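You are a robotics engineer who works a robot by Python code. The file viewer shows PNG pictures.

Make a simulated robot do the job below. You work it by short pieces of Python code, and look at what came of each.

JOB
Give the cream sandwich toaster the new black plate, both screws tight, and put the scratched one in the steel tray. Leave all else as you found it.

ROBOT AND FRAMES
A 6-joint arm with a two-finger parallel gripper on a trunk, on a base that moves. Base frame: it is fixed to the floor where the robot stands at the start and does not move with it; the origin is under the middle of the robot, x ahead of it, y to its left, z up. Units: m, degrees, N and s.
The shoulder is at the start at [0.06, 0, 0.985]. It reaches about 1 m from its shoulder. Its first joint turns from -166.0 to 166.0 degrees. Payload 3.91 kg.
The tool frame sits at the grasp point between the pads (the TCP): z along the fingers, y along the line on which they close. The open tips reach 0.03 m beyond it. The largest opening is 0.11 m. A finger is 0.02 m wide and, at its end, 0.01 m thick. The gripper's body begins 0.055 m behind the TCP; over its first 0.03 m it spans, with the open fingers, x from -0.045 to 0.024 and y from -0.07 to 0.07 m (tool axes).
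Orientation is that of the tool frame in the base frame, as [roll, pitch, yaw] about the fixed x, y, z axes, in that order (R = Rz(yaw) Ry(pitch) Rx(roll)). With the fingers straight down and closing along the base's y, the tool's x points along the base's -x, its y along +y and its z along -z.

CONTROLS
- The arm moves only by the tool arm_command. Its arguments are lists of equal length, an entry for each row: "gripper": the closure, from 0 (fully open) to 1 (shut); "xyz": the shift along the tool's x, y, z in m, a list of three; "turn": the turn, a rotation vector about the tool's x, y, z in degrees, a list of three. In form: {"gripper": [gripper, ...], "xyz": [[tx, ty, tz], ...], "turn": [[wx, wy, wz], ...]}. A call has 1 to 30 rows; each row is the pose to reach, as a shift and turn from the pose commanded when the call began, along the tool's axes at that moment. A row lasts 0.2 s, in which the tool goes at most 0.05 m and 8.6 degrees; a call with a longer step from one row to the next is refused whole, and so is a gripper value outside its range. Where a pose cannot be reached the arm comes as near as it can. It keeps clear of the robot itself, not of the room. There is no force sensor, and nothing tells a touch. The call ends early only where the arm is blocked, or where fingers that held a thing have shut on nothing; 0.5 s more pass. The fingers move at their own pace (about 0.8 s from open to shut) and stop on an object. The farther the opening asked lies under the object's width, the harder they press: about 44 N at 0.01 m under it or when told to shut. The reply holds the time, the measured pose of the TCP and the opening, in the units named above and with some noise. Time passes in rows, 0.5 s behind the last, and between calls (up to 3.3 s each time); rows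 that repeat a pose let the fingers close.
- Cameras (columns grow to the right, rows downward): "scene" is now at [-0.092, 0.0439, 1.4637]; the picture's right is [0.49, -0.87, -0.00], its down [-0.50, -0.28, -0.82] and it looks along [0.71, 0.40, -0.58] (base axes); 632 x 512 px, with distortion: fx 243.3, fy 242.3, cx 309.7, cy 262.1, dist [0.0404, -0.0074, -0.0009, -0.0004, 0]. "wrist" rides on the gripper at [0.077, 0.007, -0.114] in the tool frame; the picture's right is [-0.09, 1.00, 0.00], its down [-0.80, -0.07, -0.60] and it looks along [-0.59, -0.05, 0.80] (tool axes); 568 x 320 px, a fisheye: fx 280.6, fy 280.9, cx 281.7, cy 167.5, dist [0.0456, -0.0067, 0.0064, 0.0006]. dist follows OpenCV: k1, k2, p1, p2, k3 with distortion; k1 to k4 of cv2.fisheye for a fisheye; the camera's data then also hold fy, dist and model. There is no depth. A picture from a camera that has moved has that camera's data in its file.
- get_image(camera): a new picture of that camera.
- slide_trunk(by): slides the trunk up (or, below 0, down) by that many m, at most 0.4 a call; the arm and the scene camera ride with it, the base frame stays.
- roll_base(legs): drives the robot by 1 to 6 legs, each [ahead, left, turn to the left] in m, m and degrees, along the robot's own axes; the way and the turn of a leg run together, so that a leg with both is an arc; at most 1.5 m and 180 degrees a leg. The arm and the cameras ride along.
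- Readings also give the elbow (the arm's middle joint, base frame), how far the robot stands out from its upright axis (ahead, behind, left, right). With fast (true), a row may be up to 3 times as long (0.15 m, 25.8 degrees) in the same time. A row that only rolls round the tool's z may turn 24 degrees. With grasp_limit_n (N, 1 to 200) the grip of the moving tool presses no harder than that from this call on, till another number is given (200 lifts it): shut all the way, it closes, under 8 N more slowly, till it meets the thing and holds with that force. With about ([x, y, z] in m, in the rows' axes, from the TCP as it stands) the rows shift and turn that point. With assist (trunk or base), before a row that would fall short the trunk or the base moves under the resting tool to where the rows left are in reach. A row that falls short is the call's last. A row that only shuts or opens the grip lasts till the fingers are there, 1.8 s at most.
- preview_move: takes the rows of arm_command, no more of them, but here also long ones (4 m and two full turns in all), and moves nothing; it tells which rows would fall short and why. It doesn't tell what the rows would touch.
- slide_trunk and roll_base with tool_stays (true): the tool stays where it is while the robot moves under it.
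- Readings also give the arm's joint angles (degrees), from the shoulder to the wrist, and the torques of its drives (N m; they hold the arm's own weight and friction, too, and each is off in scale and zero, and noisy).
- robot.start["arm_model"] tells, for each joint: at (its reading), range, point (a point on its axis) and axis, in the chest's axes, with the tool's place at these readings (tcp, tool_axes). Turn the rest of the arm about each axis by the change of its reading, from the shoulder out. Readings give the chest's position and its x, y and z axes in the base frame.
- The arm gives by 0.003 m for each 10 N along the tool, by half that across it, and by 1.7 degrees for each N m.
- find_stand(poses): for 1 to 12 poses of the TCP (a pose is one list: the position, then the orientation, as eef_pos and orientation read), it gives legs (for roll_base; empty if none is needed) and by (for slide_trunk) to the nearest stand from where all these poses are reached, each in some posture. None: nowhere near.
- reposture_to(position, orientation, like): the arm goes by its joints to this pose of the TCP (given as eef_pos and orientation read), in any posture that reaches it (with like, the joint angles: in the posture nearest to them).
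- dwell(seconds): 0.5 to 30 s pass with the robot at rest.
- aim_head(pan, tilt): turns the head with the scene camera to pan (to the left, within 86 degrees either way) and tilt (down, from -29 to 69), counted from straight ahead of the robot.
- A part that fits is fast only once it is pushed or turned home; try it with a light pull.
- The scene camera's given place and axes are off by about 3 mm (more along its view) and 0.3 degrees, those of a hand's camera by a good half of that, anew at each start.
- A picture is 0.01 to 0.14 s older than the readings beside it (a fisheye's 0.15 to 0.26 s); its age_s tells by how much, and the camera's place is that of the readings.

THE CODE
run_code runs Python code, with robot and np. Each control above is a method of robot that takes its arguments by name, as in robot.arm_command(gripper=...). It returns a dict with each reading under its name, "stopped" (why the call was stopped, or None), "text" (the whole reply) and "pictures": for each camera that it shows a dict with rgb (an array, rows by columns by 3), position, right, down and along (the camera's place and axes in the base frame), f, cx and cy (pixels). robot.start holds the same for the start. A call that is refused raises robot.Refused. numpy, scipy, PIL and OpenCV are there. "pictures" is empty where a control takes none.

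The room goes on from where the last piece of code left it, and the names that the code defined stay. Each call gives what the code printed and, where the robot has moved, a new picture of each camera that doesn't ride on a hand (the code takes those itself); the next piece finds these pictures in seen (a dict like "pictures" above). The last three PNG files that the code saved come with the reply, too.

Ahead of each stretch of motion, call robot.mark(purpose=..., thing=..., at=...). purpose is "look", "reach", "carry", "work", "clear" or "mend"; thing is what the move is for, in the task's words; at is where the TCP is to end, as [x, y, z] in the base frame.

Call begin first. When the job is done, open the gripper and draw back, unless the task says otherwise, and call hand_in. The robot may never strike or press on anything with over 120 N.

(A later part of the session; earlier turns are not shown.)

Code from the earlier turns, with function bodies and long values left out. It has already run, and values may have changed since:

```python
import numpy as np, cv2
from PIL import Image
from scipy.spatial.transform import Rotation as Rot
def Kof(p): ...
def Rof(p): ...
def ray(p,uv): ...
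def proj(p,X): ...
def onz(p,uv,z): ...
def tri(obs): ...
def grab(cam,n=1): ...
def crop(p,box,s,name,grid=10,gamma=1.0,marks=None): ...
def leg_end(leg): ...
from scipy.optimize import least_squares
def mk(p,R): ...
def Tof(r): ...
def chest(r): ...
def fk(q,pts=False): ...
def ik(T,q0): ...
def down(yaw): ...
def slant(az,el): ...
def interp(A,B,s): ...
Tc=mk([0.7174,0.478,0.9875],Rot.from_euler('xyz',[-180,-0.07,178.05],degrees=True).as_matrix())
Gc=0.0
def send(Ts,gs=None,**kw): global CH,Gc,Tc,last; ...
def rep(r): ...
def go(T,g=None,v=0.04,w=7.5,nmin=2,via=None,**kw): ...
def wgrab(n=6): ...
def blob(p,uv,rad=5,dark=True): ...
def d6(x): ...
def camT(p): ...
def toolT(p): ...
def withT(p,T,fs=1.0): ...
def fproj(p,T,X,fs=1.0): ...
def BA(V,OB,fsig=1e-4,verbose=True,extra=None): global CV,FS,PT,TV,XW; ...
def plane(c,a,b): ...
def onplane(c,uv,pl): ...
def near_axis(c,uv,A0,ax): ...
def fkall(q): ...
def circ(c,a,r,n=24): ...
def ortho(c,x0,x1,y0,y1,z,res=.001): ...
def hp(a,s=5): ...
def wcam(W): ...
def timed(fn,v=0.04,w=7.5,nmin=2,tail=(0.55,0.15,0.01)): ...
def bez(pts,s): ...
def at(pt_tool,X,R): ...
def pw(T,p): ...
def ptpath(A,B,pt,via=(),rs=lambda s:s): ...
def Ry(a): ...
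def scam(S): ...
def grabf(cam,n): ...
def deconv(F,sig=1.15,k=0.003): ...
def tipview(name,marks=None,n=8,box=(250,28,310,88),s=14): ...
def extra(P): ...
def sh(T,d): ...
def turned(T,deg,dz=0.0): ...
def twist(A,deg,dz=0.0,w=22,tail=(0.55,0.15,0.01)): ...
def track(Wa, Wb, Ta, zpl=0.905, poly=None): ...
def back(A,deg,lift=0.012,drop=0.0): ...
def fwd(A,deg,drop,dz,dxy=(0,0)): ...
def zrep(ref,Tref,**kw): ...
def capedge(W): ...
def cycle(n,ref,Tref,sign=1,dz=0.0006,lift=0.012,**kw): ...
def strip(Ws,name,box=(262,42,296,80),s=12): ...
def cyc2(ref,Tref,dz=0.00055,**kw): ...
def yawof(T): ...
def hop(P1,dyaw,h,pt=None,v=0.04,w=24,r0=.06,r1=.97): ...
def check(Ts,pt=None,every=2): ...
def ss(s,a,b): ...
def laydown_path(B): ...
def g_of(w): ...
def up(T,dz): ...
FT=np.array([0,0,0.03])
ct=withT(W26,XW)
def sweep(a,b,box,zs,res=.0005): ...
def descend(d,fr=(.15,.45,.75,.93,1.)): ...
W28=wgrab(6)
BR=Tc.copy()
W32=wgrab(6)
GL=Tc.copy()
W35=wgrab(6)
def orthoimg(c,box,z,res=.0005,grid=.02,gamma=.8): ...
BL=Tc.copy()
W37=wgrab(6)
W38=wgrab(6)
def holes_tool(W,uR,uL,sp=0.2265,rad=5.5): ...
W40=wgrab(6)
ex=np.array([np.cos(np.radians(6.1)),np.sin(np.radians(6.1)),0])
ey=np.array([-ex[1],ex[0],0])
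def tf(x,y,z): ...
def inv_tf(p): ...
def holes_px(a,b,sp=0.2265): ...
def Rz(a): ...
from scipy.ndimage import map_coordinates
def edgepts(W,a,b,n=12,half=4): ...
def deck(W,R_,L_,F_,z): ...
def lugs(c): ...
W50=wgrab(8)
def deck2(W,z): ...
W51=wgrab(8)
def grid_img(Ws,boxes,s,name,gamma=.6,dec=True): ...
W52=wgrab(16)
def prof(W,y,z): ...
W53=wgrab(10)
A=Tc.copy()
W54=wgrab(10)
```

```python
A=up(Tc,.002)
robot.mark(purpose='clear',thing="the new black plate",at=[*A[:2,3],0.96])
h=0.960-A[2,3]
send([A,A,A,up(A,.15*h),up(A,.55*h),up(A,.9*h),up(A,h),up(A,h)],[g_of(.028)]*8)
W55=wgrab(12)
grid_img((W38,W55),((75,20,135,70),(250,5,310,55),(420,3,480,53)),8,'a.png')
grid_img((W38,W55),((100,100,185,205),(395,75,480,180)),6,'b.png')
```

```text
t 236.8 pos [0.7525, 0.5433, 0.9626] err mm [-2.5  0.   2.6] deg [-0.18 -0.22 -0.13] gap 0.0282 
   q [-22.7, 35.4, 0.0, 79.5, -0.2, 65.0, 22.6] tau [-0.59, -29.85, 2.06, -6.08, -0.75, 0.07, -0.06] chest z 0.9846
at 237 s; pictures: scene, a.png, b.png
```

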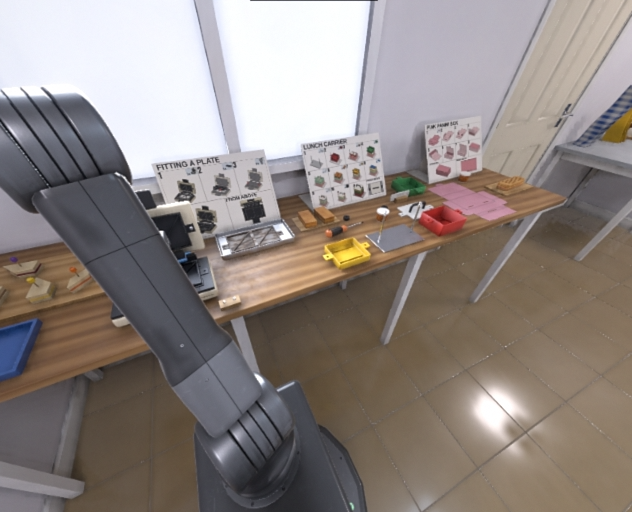

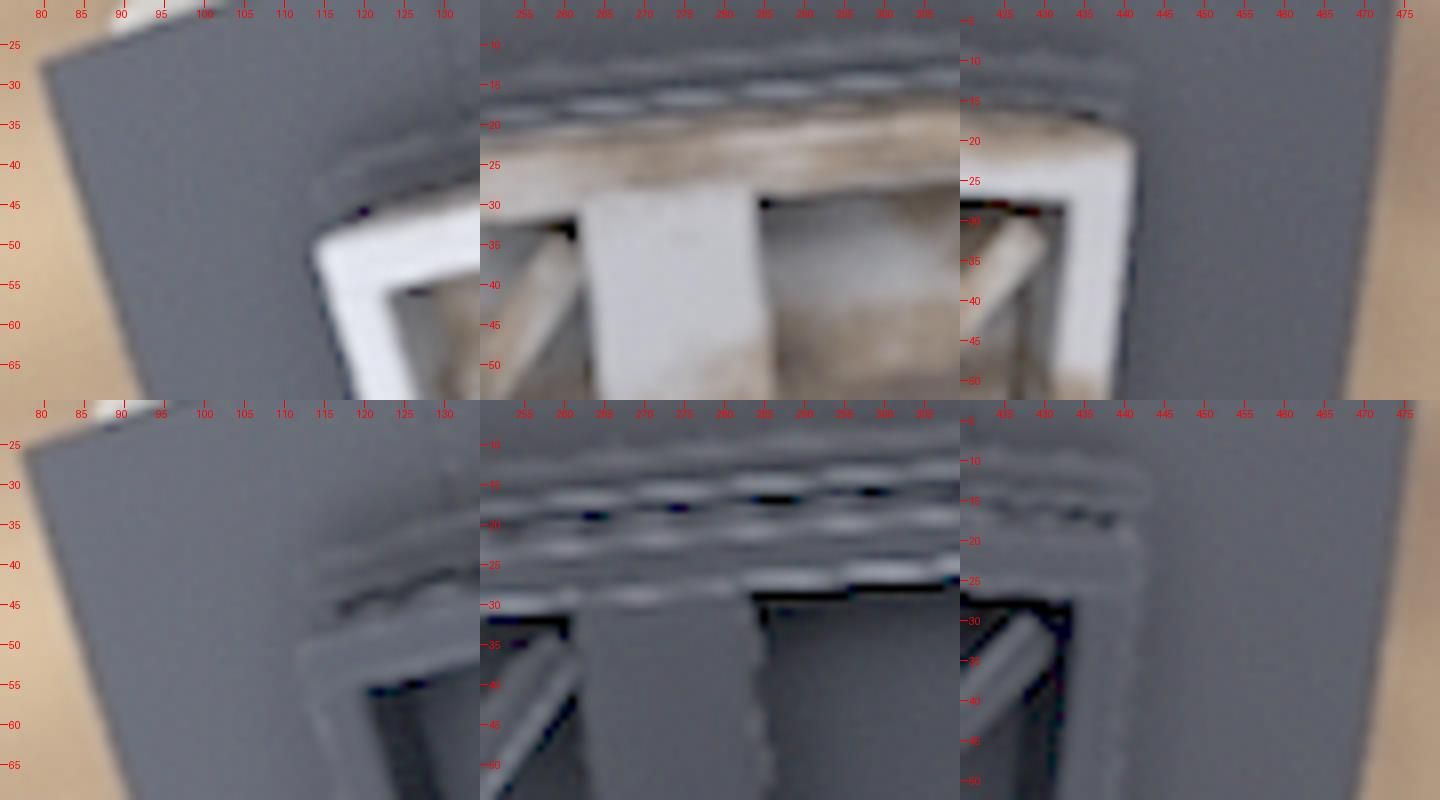

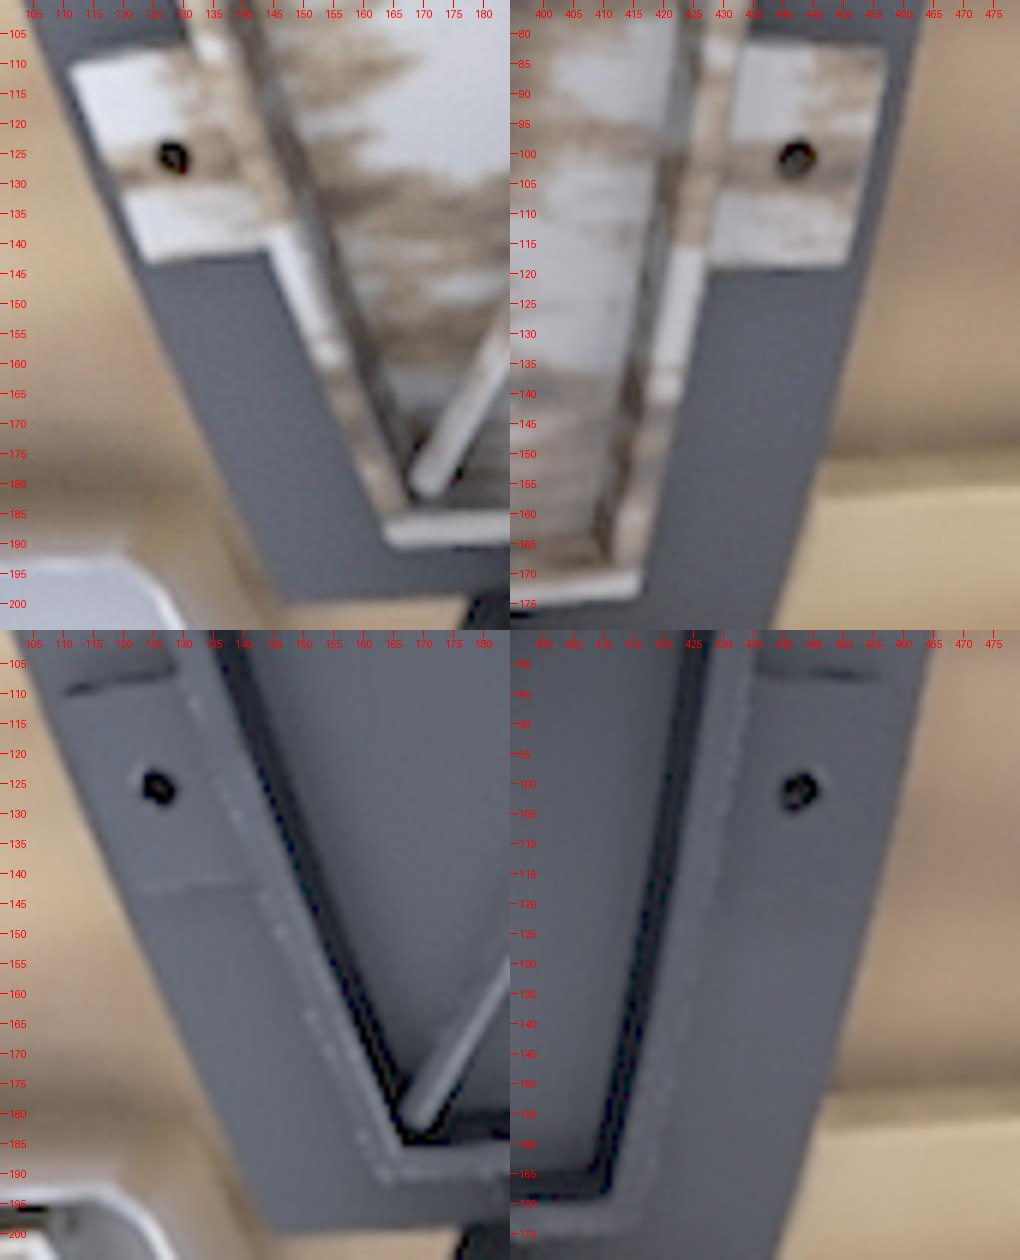

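```python
robot.mark(purpose='reach',thing="the left screw",at=BL[:3,3].tolist())
A=Tc.copy();B=up(sh(BL,[0,.0005,0]),0.014)
Ts=timed(ptpath(A,B,FT,via=[[.72,.49,.955],[*B[:2,3],.955],[*B[:2,3],.93]],rs=lambda s:ss(s,0,.85)),v=0.04,w=13,tail=(.6,.25,.06,.003))
print(np.array([pw(T,FT) for T in Ts]))
send(Ts,np.linspace(Gc,g_of(.02),len(Ts)),fast=True,grasp_limit_n=15)
W56=wgrab(6);strip([W37,W56],'a.png',box=(245,50,310,150),s=10)
```

```text
[[0.7474 0.5318 0.9347]
 [0.7316 0.5083 0.9412]
 [0.7126 0.4805 0.9455]
 [0.6977 0.4588 0.9467]
 [0.6852 0.4407 0.9459]
 [0.6744 0.425  0.9434]
 [0.6649 0.4113 0.9389]
 [0.6566 0.3993 0.9314]
 [0.6488 0.3883 0.913 ]
 [0.6471 0.3857 0.8915]
 [0.647  0.3856 0.8824]
 [0.647  0.3856 0.8802]
 [0.647  0.3856 0.8801]]
t 240.1 pos [0.6453, 0.386, 0.9114] err mm [-1.7  0.4  1.3] deg [ 0.01 -0.1  -0.3 ] gap 0.0198 
   q [-9.1, 25.1, 0.0, 107.1, -0.1, 47.6, -80.5] tau [0.05, -21.73, 2.82, -4.21, -0.6, 0.11, -0.13] chest z 0.9844
at 240 s; pictures: scene, a.png
```

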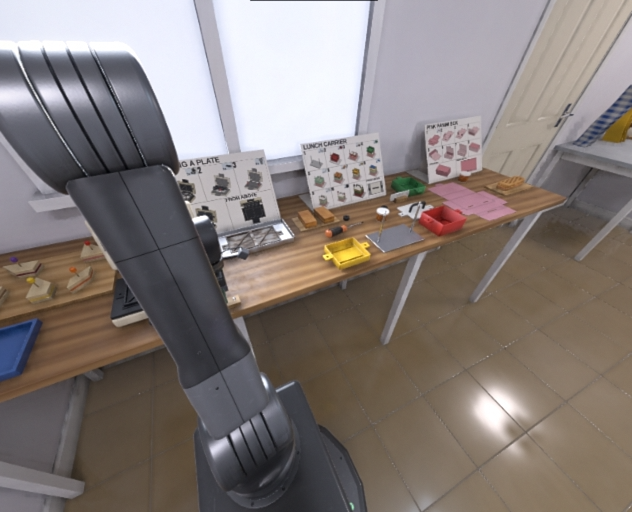

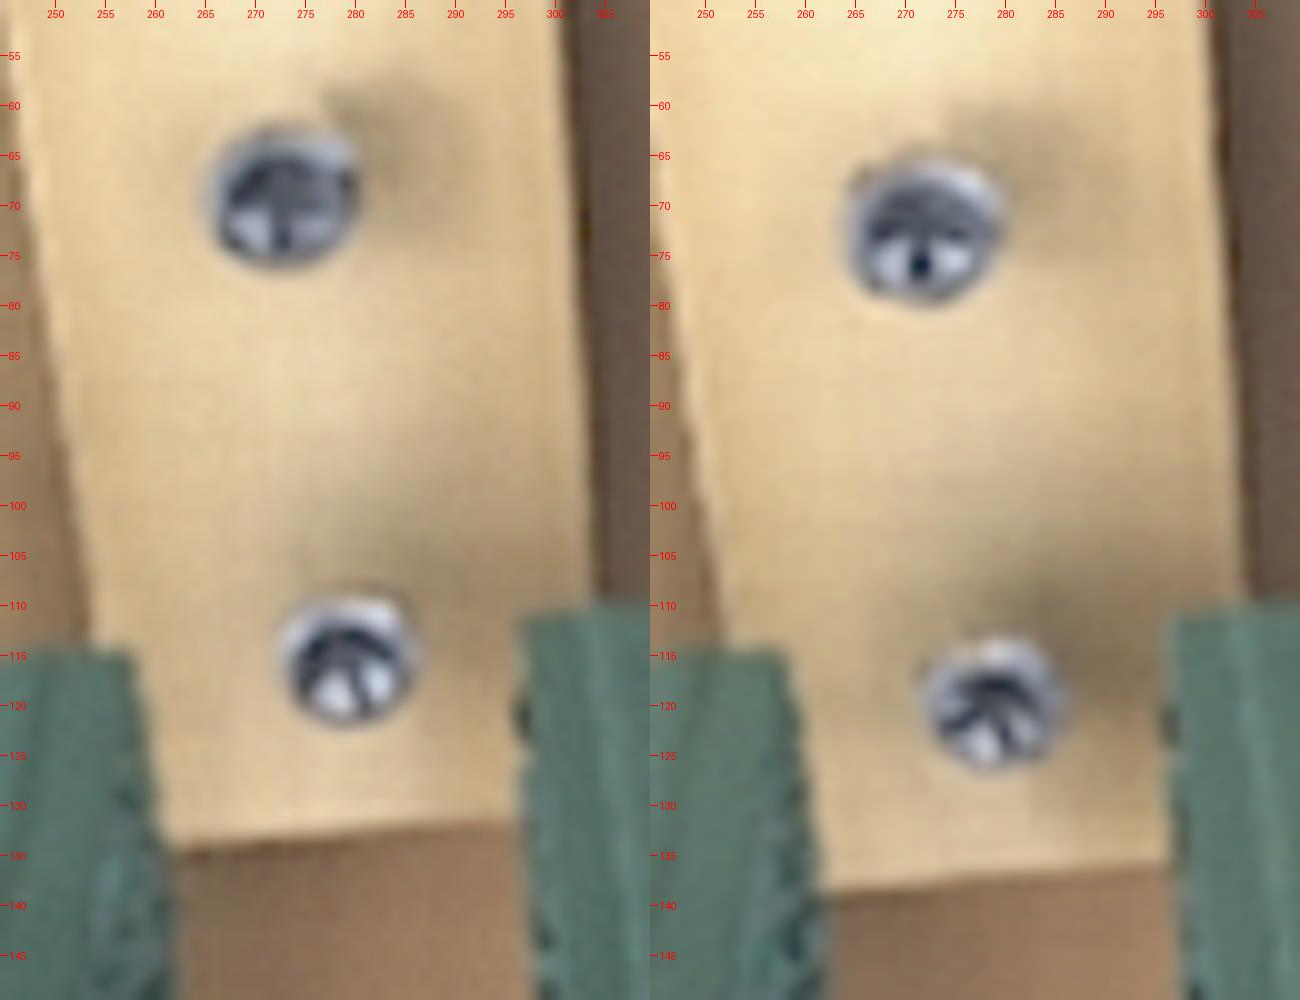

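```python
def two(a,b,sp=0.03):
    P=onz(ct,[a,b],0.04);k=sp/np.linalg.norm(P[0]-P[1]);return ct['position']+(P-ct['position'])*k
P=two((278.7,120.2),(271.7,73));print(P)
s=onz(ct,(278.7,120.2),0.0428);print(s)
Ts=descend([s[0]-0.0005,s[1],0.0168])
send(Ts,np.linspace(Gc,g_of(.0165),len(Ts)))
send([Tc.copy()],[1.0]);W57=wgrab(6)
robot.mark(purpose='carry',thing="the left screw",at=up(GL,.003)[:3,3].tolist())
A=Tc.copy();send([up(A,z) for z in (.002,.006,.012,.018,.0215,.022)])
W58=wgrab(6)
strip([W57,W58],'a.png',box=(245,85,310,165),s=11)
```

```text
[[-0.0016  0.0001  0.041 ]
 [ 0.0284 -0.0011  0.041 ]]
[-0.0025 -0.      0.0428]
t 241.4 pos [0.6456, 0.3882, 0.8945] err mm [-1.1 -0.4  1.2] deg [-0.09 -0.11 -0.2 ] gap 0.0163 
   q [-9.6, 27.1, 0.0, 107.9, -0.1, 44.8, -80.1] tau [-1.3, -21.37, 2.42, -3.26, -0.53, 0.0, -0.01] chest z 0.9845 
t 242.4 pos [0.6456, 0.3885, 0.8947] err mm [-1.1 -0.1  1.4] deg [-0.1  -0.01 -0.2 ] gap 0.0083 
   q [-9.6, 27.2, 0.0, 107.8, -0.1, 45.0, -80.0] tau [-0.14, -20.24, 3.11, -3.49, -0.57, -0.04, -0.02] chest z 0.9844 
t 244.0 pos [0.6467, 0.389, 0.9172] err mm [-0.   0.4  1.9] deg [-0.1  -0.01 -0.2 ] gap 0.0083 
   q [-9.5, 24.5, 0.0, 106.5, -0.1, 48.9, -80.2] tau [0.07, -21.24, 2.34, -4.82, -0.66, 0.08, -0.11] chest z 0.9844
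at 244 s; pictures: scene, a.png
```

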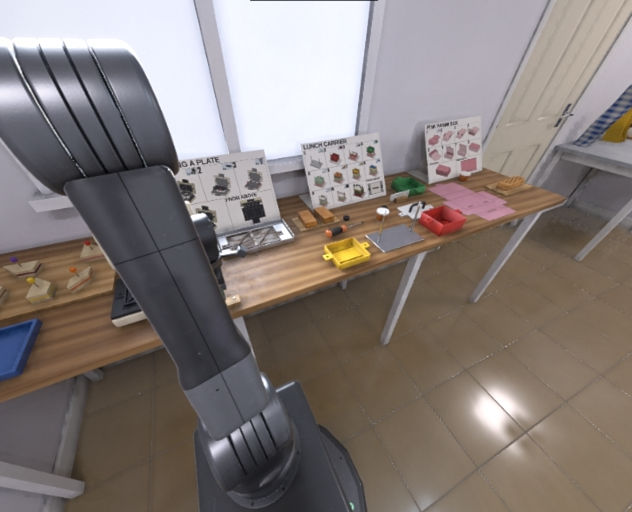

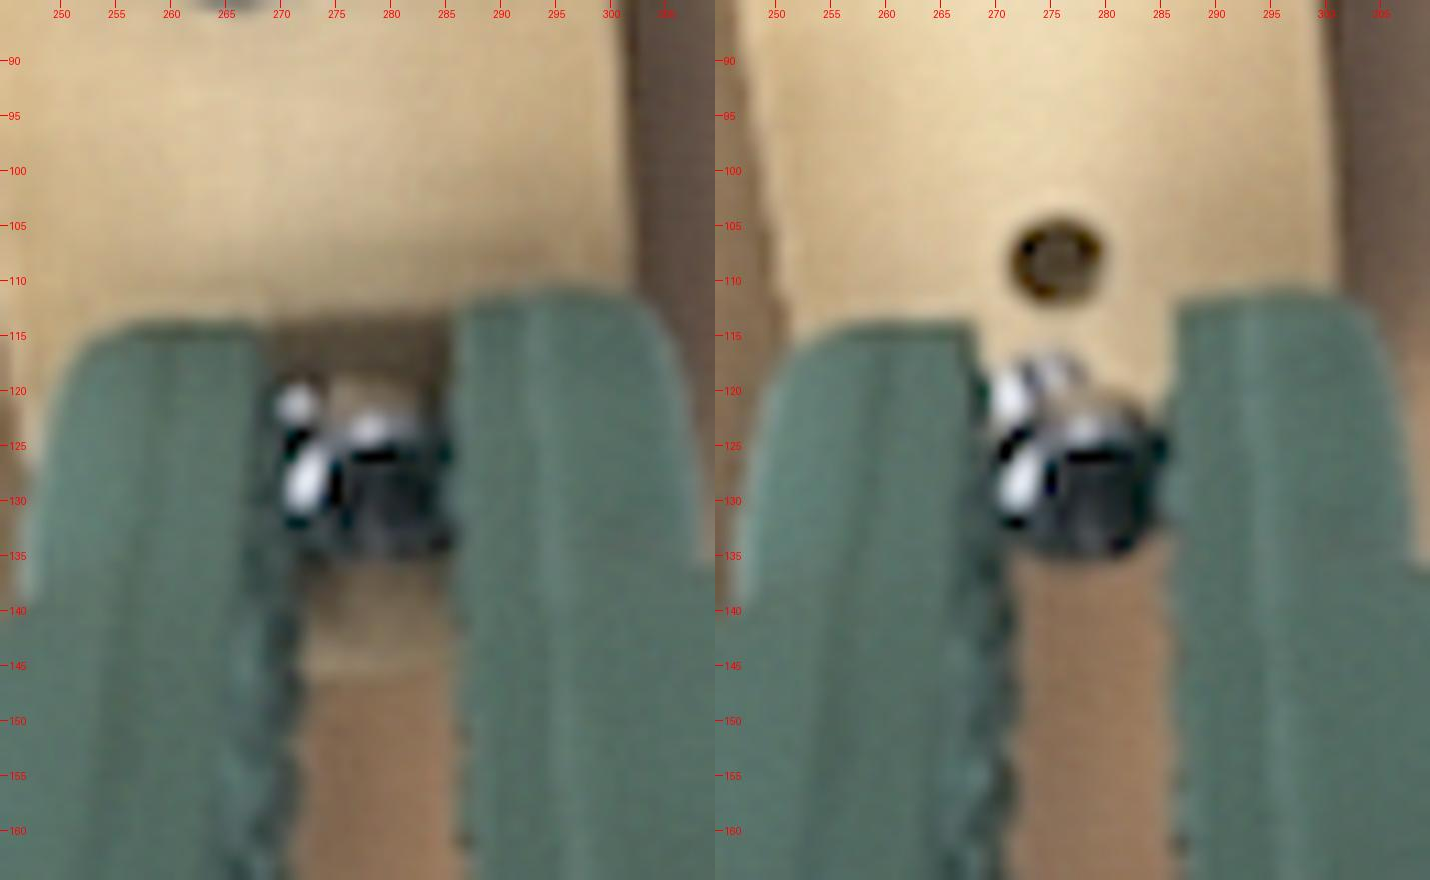

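```python
W58=wgrab(20)
strip([W28,W35,W58],'a.png',box=(264,108,292,146),s=17)
a=onz(ct,(278.2,128.7),0.0272);b=onz(ct,(274,120.2),0.0365);print(a,b,np.degrees(np.arctan2((b-a)[:2],(b-a)[2])))
a=onz(ct,(278.7,133.2),0.0255);b=onz(ct,(277.8,124.2),0.035);print(a,b,np.degrees(np.arctan2((b-a)[:2],(b-a)[2])))
```

```text
[0.0001 0.0001 0.0272] [ 0.001  -0.0024  0.0365] [  5.2681 -15.0605]
[-0.0019  0.0002  0.0255] [-0.0011 -0.0004  0.035 ] [ 4.533  -3.2983]
at 244 s; pictures: a.png
```

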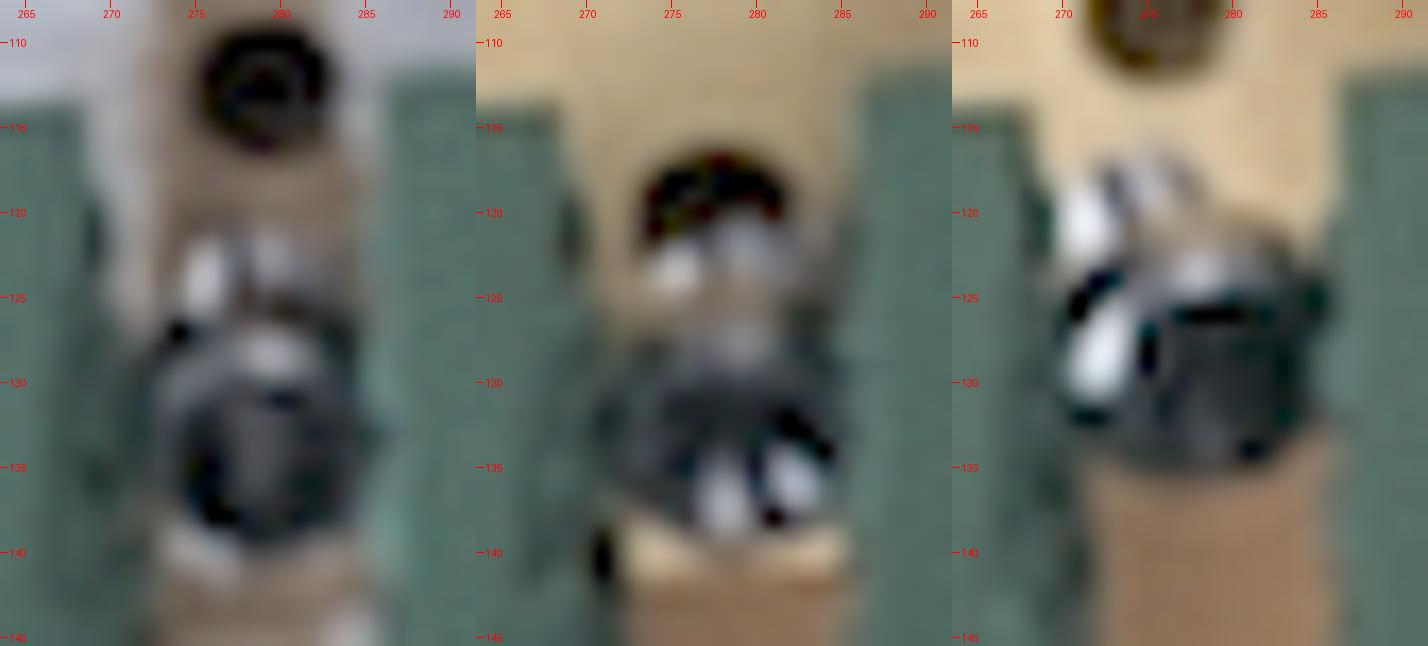

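```python
def Rx(a): return Rot.from_euler('x',a,degrees=True).as_matrix()
ST=np.array([0.0006,-0.0024,0.0368])
HL=pw(GL,np.array([-0.0014,0.0,0.03]));HL[2]=0.9048-0.0017
A=Tc.copy();B=at(ST,HL+[0,0,0.008],GL[:3,:3]@Rx(-10))
Ts=timed(ptpath(A,B,ST,via=[[*A[:2,3],.95],[*A[:2,3],.96],[*HL[:2],.955]],rs=lambda s:ss(s,.3,1)),v=0.04,tail=(.65,.3,.1,.02,.002))
print(np.array([pw(T,ST) for T in Ts]))
send(Ts)
W59=wgrab(10);grid_img([W59],[(245,85,310,165)],12,'a.png',gamma=.7);crop(W59,(0,0,568,320),2,'b.png',grid=50,gamma=.7)
print(proj(wcam(W59),[0.741,0.6548,0.9048]),proj(ct,ST))
```

```text
[[0.6487 0.3885 0.8933]
 [0.6502 0.3954 0.9217]
 [0.66   0.4246 0.9409]
 [0.672  0.4587 0.947 ]
 [0.6842 0.4932 0.9487]
 [0.6964 0.5277 0.9478]
 [0.7087 0.5621 0.9451]
 [0.7209 0.5963 0.9403]
 [0.7329 0.63   0.9323]
 [0.7402 0.6506 0.9231]
 [0.7429 0.658  0.9154]
 [0.7432 0.659  0.9119]
 [0.7432 0.659  0.9112]
 [0.7432 0.659  0.9111]]
t 247.7 pos [0.7468, 0.6592, 0.9502] err mm [-0.4 -0.8  2.4] deg [-0.1  -0.01  0.  ] gap 0.0083 
   q [-31.5, 45.6, 0.0, 63.2, 5.1, 79.8, -59.7] tau [-0.29, -36.53, 2.36, -6.29, -0.79, 0.17, -0.02] chest z 0.9842 
[275.8871 110.3274] [274.1562 120.5114]
at 248 s; pictures: scene, a.png, b.png
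```

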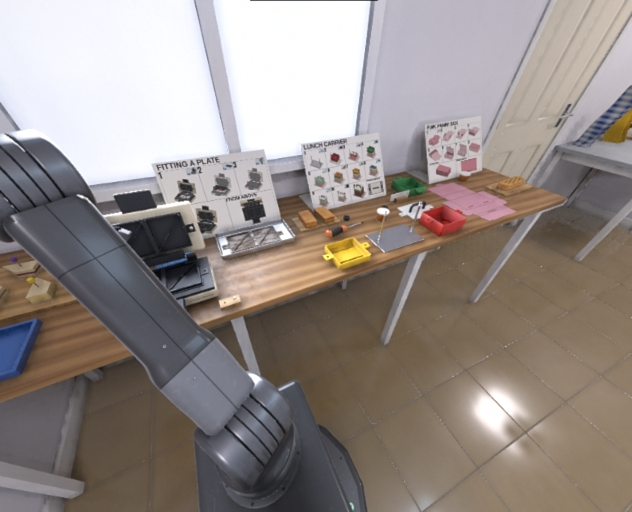

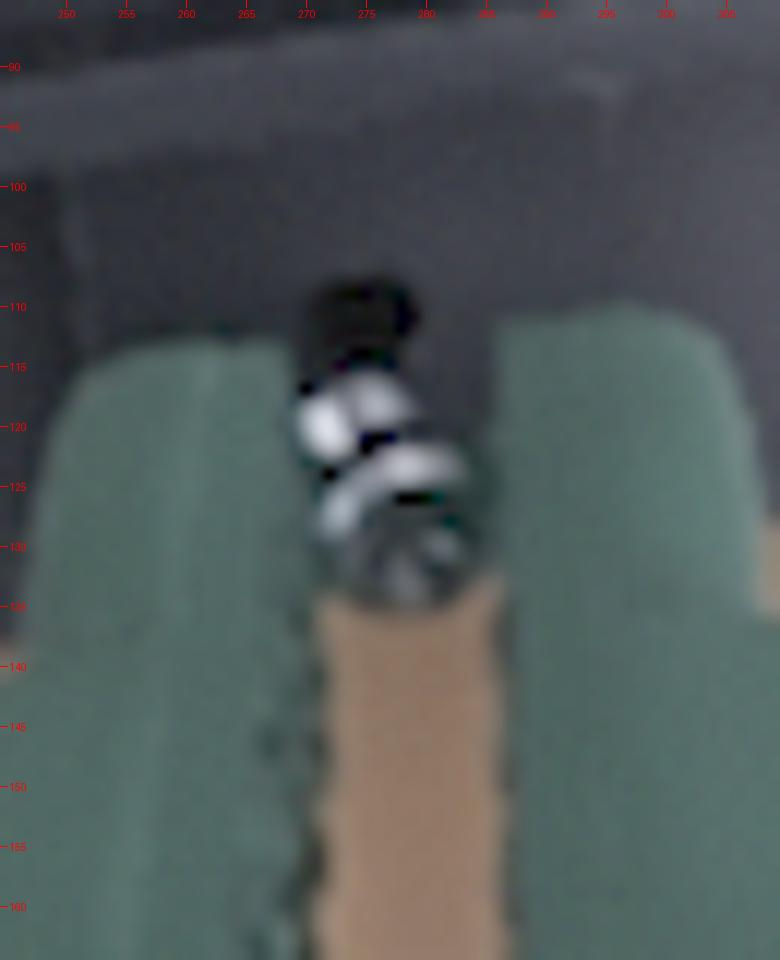

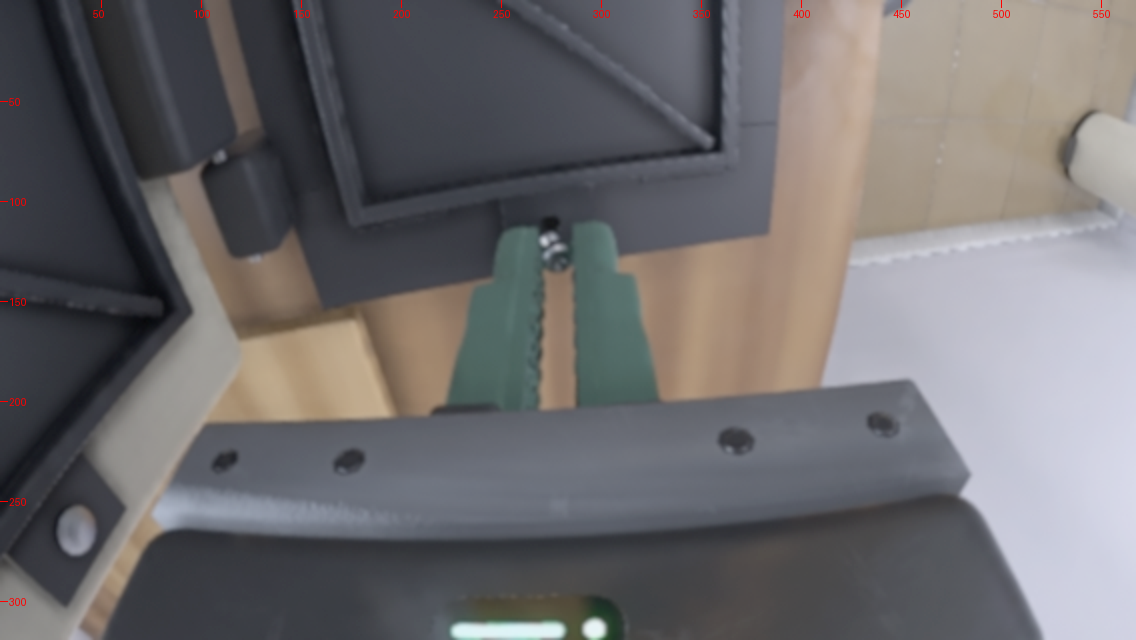

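```python
ST=onz(ct,(273.7,119.3),0.0368);T=toolT(W59)
d=onz(wcam(W59),(274.9,111.3),0.9048)-pw(T,ST);print(ST,d)
def wmove(d,fr=(.2,.55,.85,.98,1.)):
    A=Tc.copy();out=[]
    for s in fr:
        T=A.copy();T[:3,3]+=[d[0]*min(1,1.6*s),d[1]*min(1,1.6*s),d[2]*s];out.append(T)
    return out
send(wmove(d+[0,0,0.0025]))
W60=wgrab(10);grid_img([W60],[(255,95,295,145)],18,'a.png',gamma=.6)
print(proj(wcam(W60),[*pw(toolT(W60),ST)[:2],0.9048]),pw(toolT(W60),ST))
```

```text
[ 0.0014 -0.0026  0.0368] [-0.0021 -0.0012 -0.0088]
t 248.9 pos [0.7438, 0.6584, 0.9436] err mm [-1.3 -0.4  2.1] deg [-0.1  -0.01  0.  ] gap 0.0083 
   q [-31.6, 45.6, 0.0, 64.4, 5.2, 78.7, -59.7] tau [0.11, -36.76, 2.26, -5.99, -0.74, 0.11, -0.07] chest z 0.9842 
[273.1111 117.6295] [0.7404 0.6561 0.9071]
at 249 s; pictures: scene, a.png
```

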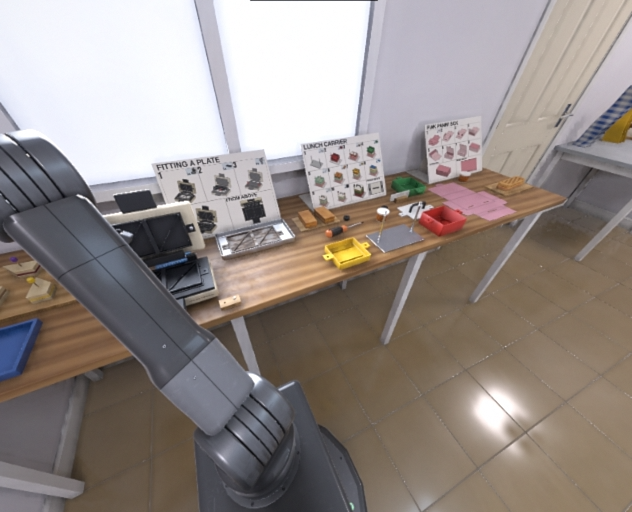

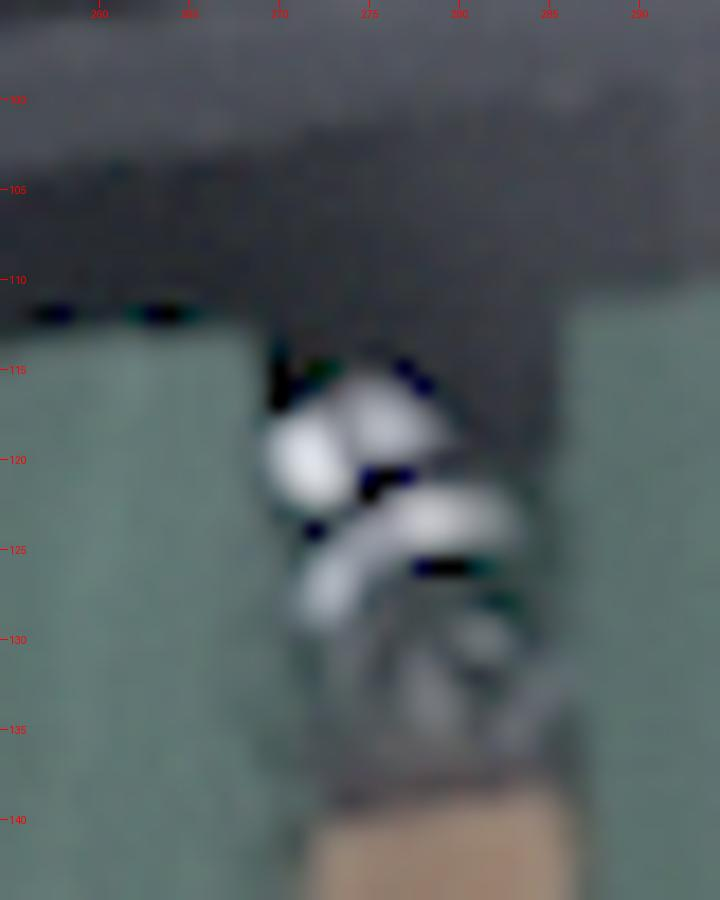

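```python
send(wmove([0,0.0002,-0.0058],fr=(.15,.4,.65,.88,1.,1.)))
W61=wgrab(10)
def side(Ws,box,s,name,gamma=.6):
    ims=[]
    for W in Ws:
        crop({'rgb':deconv(W['rgb'].astype(float),0.8,.02)},box,s,'_t.jpg',grid=5,gamma=gamma);ims.append(np.array(Image.open('_t.jpg')))
    Image.fromarray(np.concatenate(ims,1)).save(name)
side([W60,W61],(255,95,295,150),16,'a.png');print(pw(toolT(W61),ST))
```

```text
t 250.2 pos [0.7436, 0.6581, 0.9386] err mm [-1.5 -0.9  2.9] deg [-0.09 -0.11 -0.1 ] gap 0.0082 
   q [-31.6, 45.9, 0.0, 64.6, 5.1, 78.0, -59.7] tau [-0.78, -31.9, 3.05, -5.67, -0.42, 0.22, 0.02] chest z 0.9843 
[0.7408 0.6551 0.902 ]
at 250 s; pictures: scene, a.png
```

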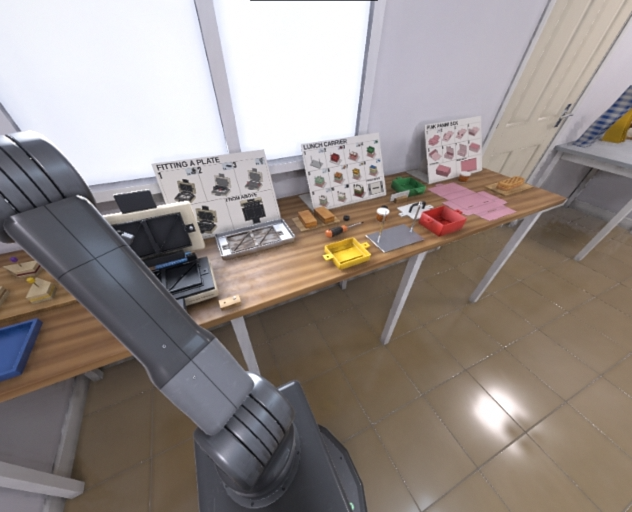

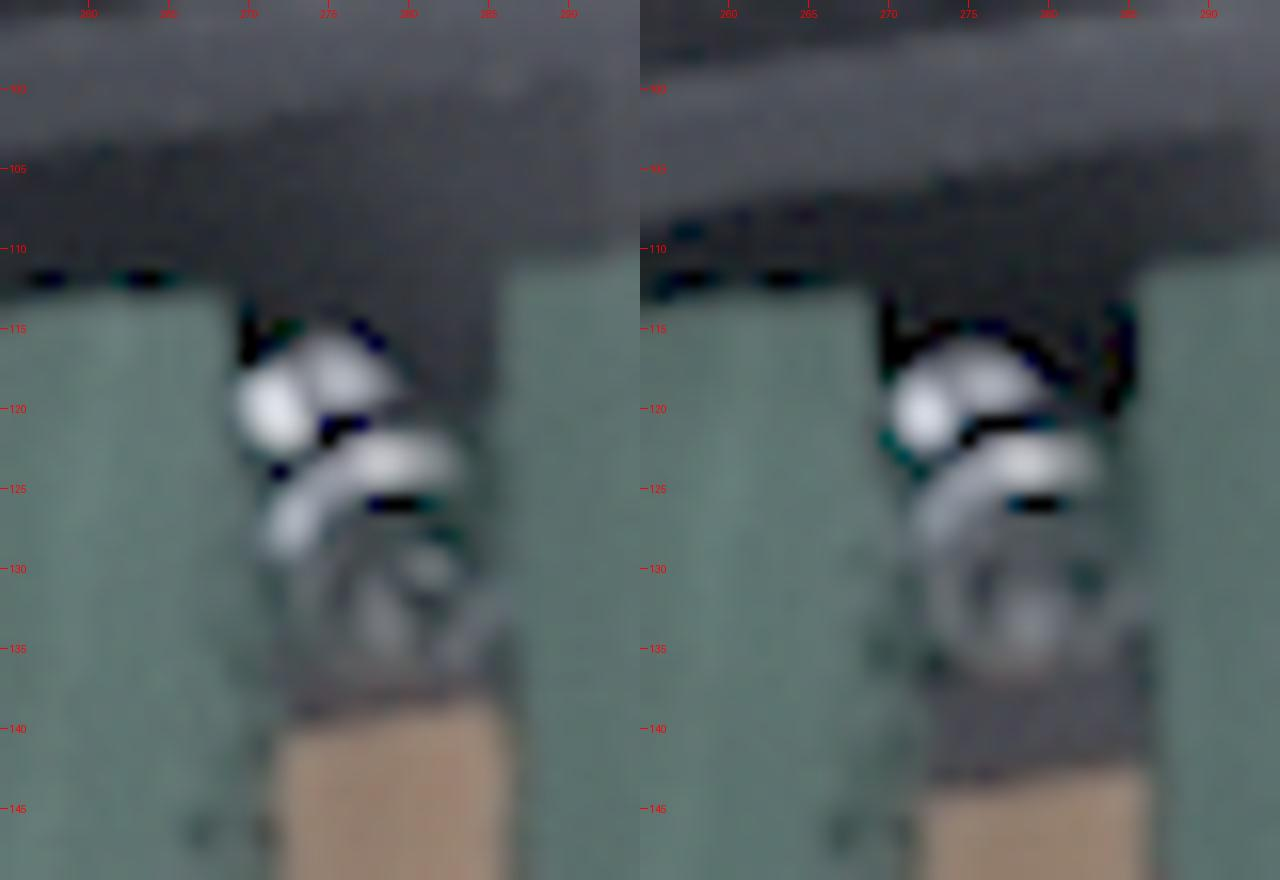

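```python
for W,v in ((W59,94.5),(W60,102),(W61,106)):
    e=edgepts(W,(262,v+1.5),(288,v-1.7),n=7,half=2.5);c=wcam(W);R_=onz(c,e,0.9123).mean(0)
    print(e.mean(0),'rim y\'',R_@ey,'tip-rim',(pw(toolT(W),ST)-R_)@ey, 'hole-rim' ,(onz(c,(274.9,111.3),0.9048)-R_)@ey if W is W59 else '')
for W,(a,b) in ((W59,((389,15),(385,110))),(W60,((389,15),(385,110))),(W61,((392,15),(387,110)))):
    e=edgepts(W,a,b,n=7,half=6);c=wcam(W);R_=onz(c,e,0.9).mean(0)
    print('tip-front',(pw(toolT(W),ST)-R_)@ex,(onz(c,(274.9,111.3),0.9048)-R_)@ex if W is W59 else '')
```

```text
[274.9702  94.158 ] rim y' 0.5587890705480848 tip-rim 0.015070678253300442 hole-rim 0.014108815491715736
[274.9302 101.3325] rim y' 0.5603644978479674 tip-rim 0.013380883591666413 hole-rim 
[274.8981 105.0724] rim y' 0.5592967911366 tip-rim 0.013403854932074842 hole-rim 
tip-front 0.08080183177617997 0.07862842432550114
tip-front 0.0774025236799886 
tip-front 0.07716294040777262
at 250 s; pictures: none, as the robot has not moved
```

```python
c59=wcam(W59);T59=toolT(W59)
segs={'front':((388.5,15),(385,105),.9),'back':((150,122),(158,148),.9),'left1':((170,152.5),(232,140.5),.9),'left2':((315,126.5),(375,118),.9),
 'rim1':((190,111),(240,100.5),.9123),'rim2':((262,96),(288,92.8),.9123),'inF':((360,15),(359,62),.9123),'inB':((160,30),(174,90),.9123)}
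L3={}
for n,(a,b,z) in segs.items():
    P=onz(c59,edgepts(W59,a,b,n=8,half=3),z);m=P.mean(0);d=np.linalg.svd(P-m)[2][0];L3[n]=(m,np.array([-d[1],d[0],0]),z,P[0],P[-1]);print(n,m,d,np.std((P-m)@L3[n][1]).round(5))
hole59=onz(c59,(274.9,111.3),0.9048)
def fitpose(W,L3):
    T=toolT(W)
    for it in range(2):
        c=withT(W,T@XW);E={n:edgepts(W,proj(c,v[3]),proj(c,v[4]),n=8,half=3) for n,v in L3.items()}
        def f(x):
            c=withT(W,T@d6(x)@XW);return np.r_[np.concatenate([(onz(c,E[n],v[2])-v[0])@v[1] for n,v in L3.items()])/.0002,x/[3,3,3,.1,.1,.1]]
        s=least_squares(f,np.zeros(6),loss='soft_l1',diff_step=None);T=T@d6(s.x)
    return T,np.median(np.abs(s.fun))
for W in (W59,W60,W61):
    T,e=fitpose(W,L3);d=pw(T,ST)-hole59;print('tip-hole mm',np.round([d@ex*1e3,d@ey*1e3,d[2]*1e3],2),e,proj(withT(W,T@XW),hole59))
ims=[]
for W in (W59,W60,W61):
    crop(W,(260,102,292,140),14,'_t.jpg',grid=5,gamma=.5);ims.append(np.array(Image.open('_t.jpg')))
Image.fromarray(np.concatenate(ims,1)).save('a.png')
```

```text
front [0.6659 0.6241 0.9   ] [-0.1026  0.9947 -0.    ] 5e-05
back [0.8198 0.6671 0.9   ] [-0.1055  0.9944 -0.    ] 3e-05
left1 [0.7904 0.679  0.9   ] [-0.9931 -0.1173 -0.    ] 0.00021
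left2 [0.6916 0.6683 0.9   ] [-0.9941 -0.1088 -0.    ] 6e-05
rim1 [0.7772 0.6457 0.9123] [-0.9935 -0.1142 -0.    ] 5e-05
rim2 [0.7428 0.6413 0.9123] [-0.9784 -0.207  -0.    ] 0.00032
inF [0.694  0.6088 0.9123] [-0.116   0.9933  0.    ] 0.00018
inB [0.8    0.6174 0.9123] [-0.0929  0.9957  0.    ] 0.00055
tip-hole mm [2.23 0.96 8.82] 0.34094452997838653 [274.9744 111.2754]
tip-hole mm [-0.53 -0.89  3.48] 0.5207722287631065 [272.1117 118.317 ]
tip-hole mm [-0.72 -0.77 -1.84] 0.5362243890243177 [273.0934 122.0031]
at 250 s; pictures: a.png
```

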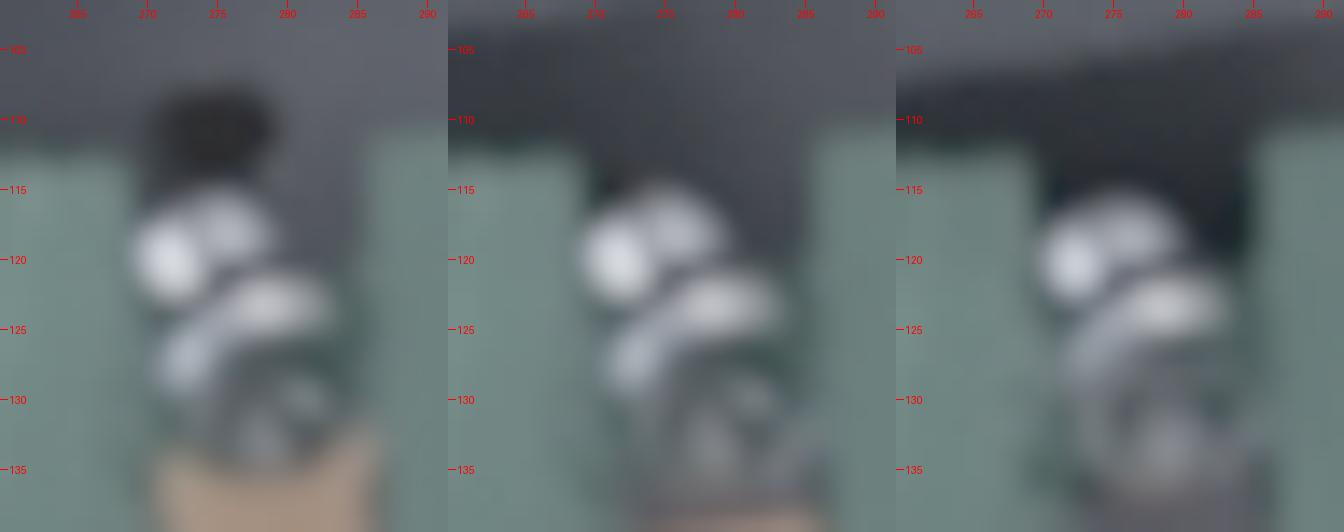

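```python
T61,_=fitpose(W61,L3);c=withT(W61,T61@XW)
tipw=onz(c,(274.4,119.9),0.9048);d=hole59-tipw;ST=pw(np.linalg.inv(T61),tipw);print(d,ST)
A=Tc.copy()
def wsh(T,d): T=T.copy();T[:3,3]+=d;return T
send([wsh(A,[0,0,.0012]),wsh(A,d*.4+[0,0,.002]),wsh(A,d+[0,0,.0018]),wsh(A,d+[0,0,.001]),wsh(A,d+[0,0,-.0005]),wsh(A,d+[0,0,-.0018]),wsh(A,d+[0,0,-.0022]),wsh(A,d+[0,0,-.0022])])
W62=wgrab(10)
def tiphole(W,L3,hole):
    T,e=fitpose(W,L3);d=pw(T,ST)-hole;print('tip-hole mm',np.round([d@ex*1e3,d@ey*1e3,d[2]*1e3],2),round(e,2),proj(withT(W,T@XW),hole));return T
tiphole(W62,L3,hole59)
def raw(Ws,box,s,name,gamma=.5):
    ims=[]
    for W in Ws:
        crop(W,box,s,'_t.jpg',grid=5,gamma=gamma);ims.append(np.array(Image.open('_t.jpg')))
    Image.fromarray(np.concatenate(ims,1)).save(name)
raw([W61,W62],(260,102,292,140),18,'a.png')
```

```text
[0.0008 0.0013 0.    ] [ 0.0019 -0.0021  0.035 ]
t 251.9 pos [0.7448, 0.6603, 0.9358] err mm [-1.1 -0.   2.3] deg [-0.1  -0.01  0.  ] gap 0.0082 
   q [-31.6, 46.3, 0.0, 64.4, 5.2, 78.0, -59.7] tau [0.6, -32.67, 2.8, -5.78, -0.72, -0.07, -0.09] chest z 0.9843 
tip-hole mm [-0.66  0.19 -2.79] 0.53 [273.9634 121.8968]
at 252 s; pictures: scene, a.png
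```

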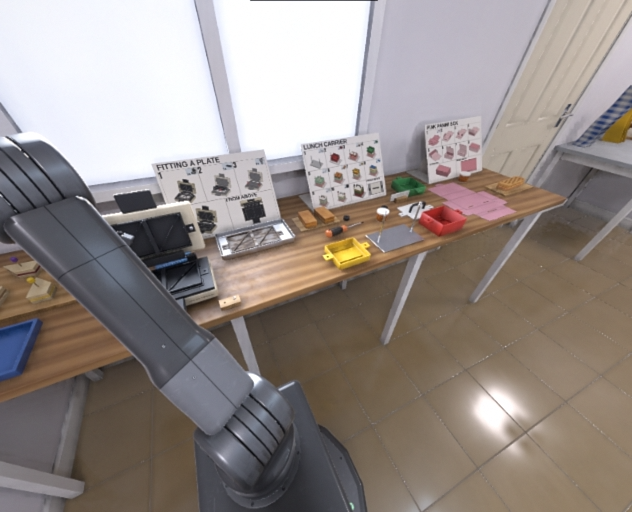

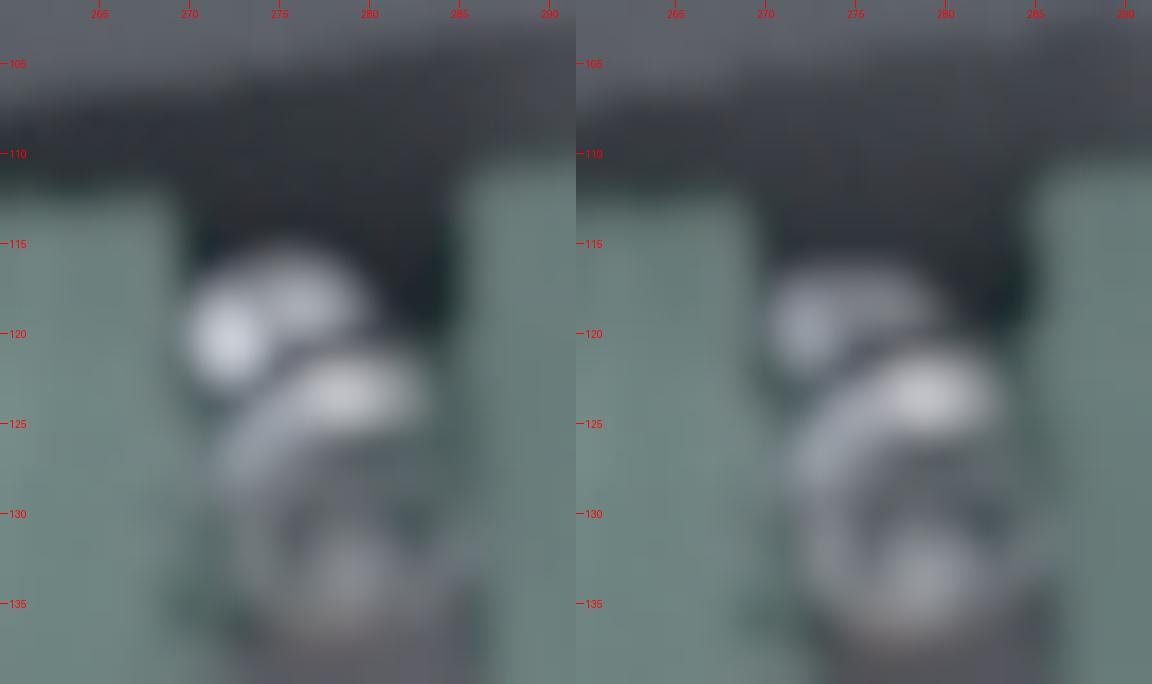

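```python
A=up(Tc,.0006)
B=at(FT,pw(A,FT)+[0,0,.022],GL[:3,:3])
robot.mark(purpose='clear',thing="the left screw",at=B[:3,3].tolist())
send([A,A,A,up(A,.003),up(A,.009)]+[interp(up(A,.009),B,s) for s in (.35,.75,.96,1.)],[g_of(.02)]*9)
W63=wgrab(10);side([W32,W63],(250,88,305,138),12,'a.png',gamma=.7)
T,e=fitpose(W63,L3);print(proj(withT(W63,T@XW),[hole59+[0,0,.0075],hole59+[0,0,.0065]]),e)
```

```text
t 254.6 pos [0.7402, 0.6588, 0.9581] err mm [-0.5 -1.   1.6] deg [-0.22  0.18 -0.1 ] gap 0.0204 
   q [-33.8, 40.6, 0.0, 71.2, -0.1, 68.4, -56.0] tau [-1.09, -32.74, 2.05, -6.41, -0.8, -0.01, -0.07] chest z 0.9842 
[[276.7881 111.4614]
 [276.8038 110.786 ]] 0.9002783050387402
at 255 s; pictures: scene, a.png
```

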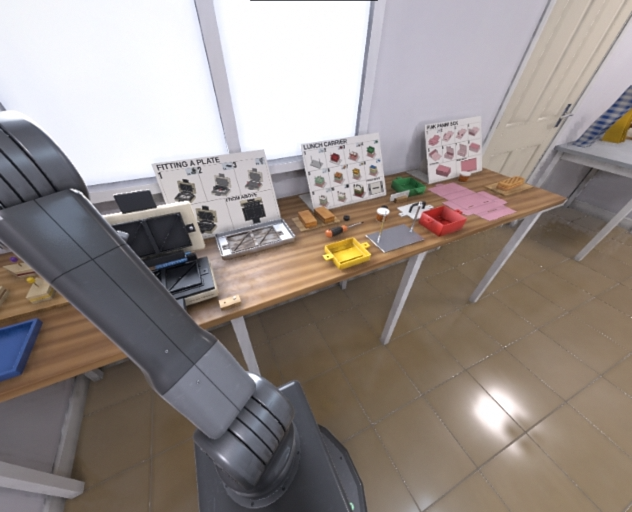

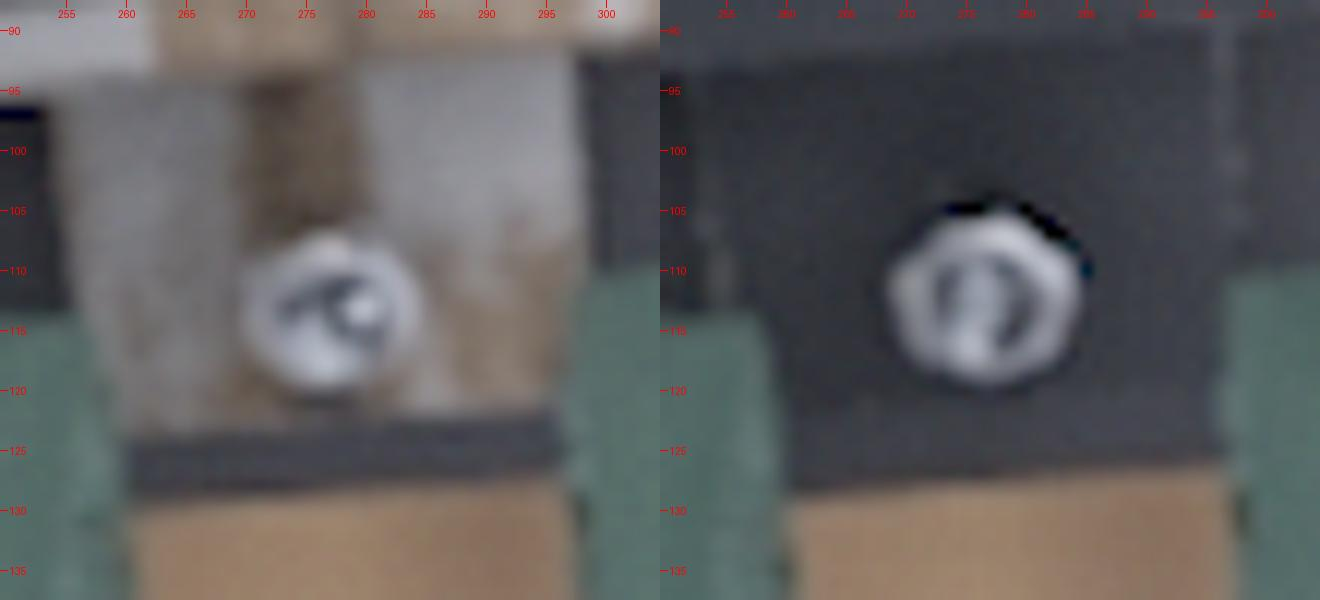

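```python
robot.mark(purpose='reach',thing="the right screw",at=BR[:3,3].tolist())
PK=W57['Tc'].copy();PK[:2,3]+=(PT['holeR']-PT['holeL'])[:2];PK=sh(PK,[0.0005,-0.001,0])
A=Tc.copy();B=up(PK,0.009)
Ts=timed(ptpath(A,B,FT,via=[[*A[:2,3],.955],[*B[:2,3],.96],[*B[:2,3],.935]]),v=0.044,tail=(.65,.3,.1,.02,.002))
print(np.array([pw(T,FT) for T in Ts]))
send(Ts,np.linspace(Gc,g_of(.0165),len(Ts)))
W64=wgrab(6);side([W64],(245,85,310,175),11,'a.png',gamma=.8);print(proj(ct,[[0,0,.035],[0,0,.027]]),blob(W64,(282,163),6))
```

```text
[[0.7367 0.6465 0.9357]
 [0.727  0.6137 0.9424]
 [0.7146 0.5721 0.9464]
 [0.7021 0.5303 0.948 ]
 [0.6897 0.4885 0.9474]
 [0.6772 0.4468 0.9443]
 [0.665  0.4057 0.9365]
 [0.6541 0.3691 0.9166]
 [0.6511 0.3592 0.8907]
 [0.651  0.3587 0.8776]
 [0.651  0.3587 0.8732]
 [0.651  0.3587 0.8724]
 [0.651  0.3587 0.8723]]
t 258.4 pos [0.6503, 0.3585, 0.9041] err mm [-0.7 -0.2  1.8] deg [ 0.01 -0.1   0.  ] gap 0.0172 
   q [-4.8, 26.4, 0.0, 107.0, 0.0, 46.5, -85.1] tau [-0.43, -20.95, 3.28, -3.65, -0.73, -0.02, -0.09] chest z 0.985 
[[278.266  122.4933]
 [278.1194 129.0441]] [282.0721 160.303 ]
at 258 s; pictures: scene, a.png
```

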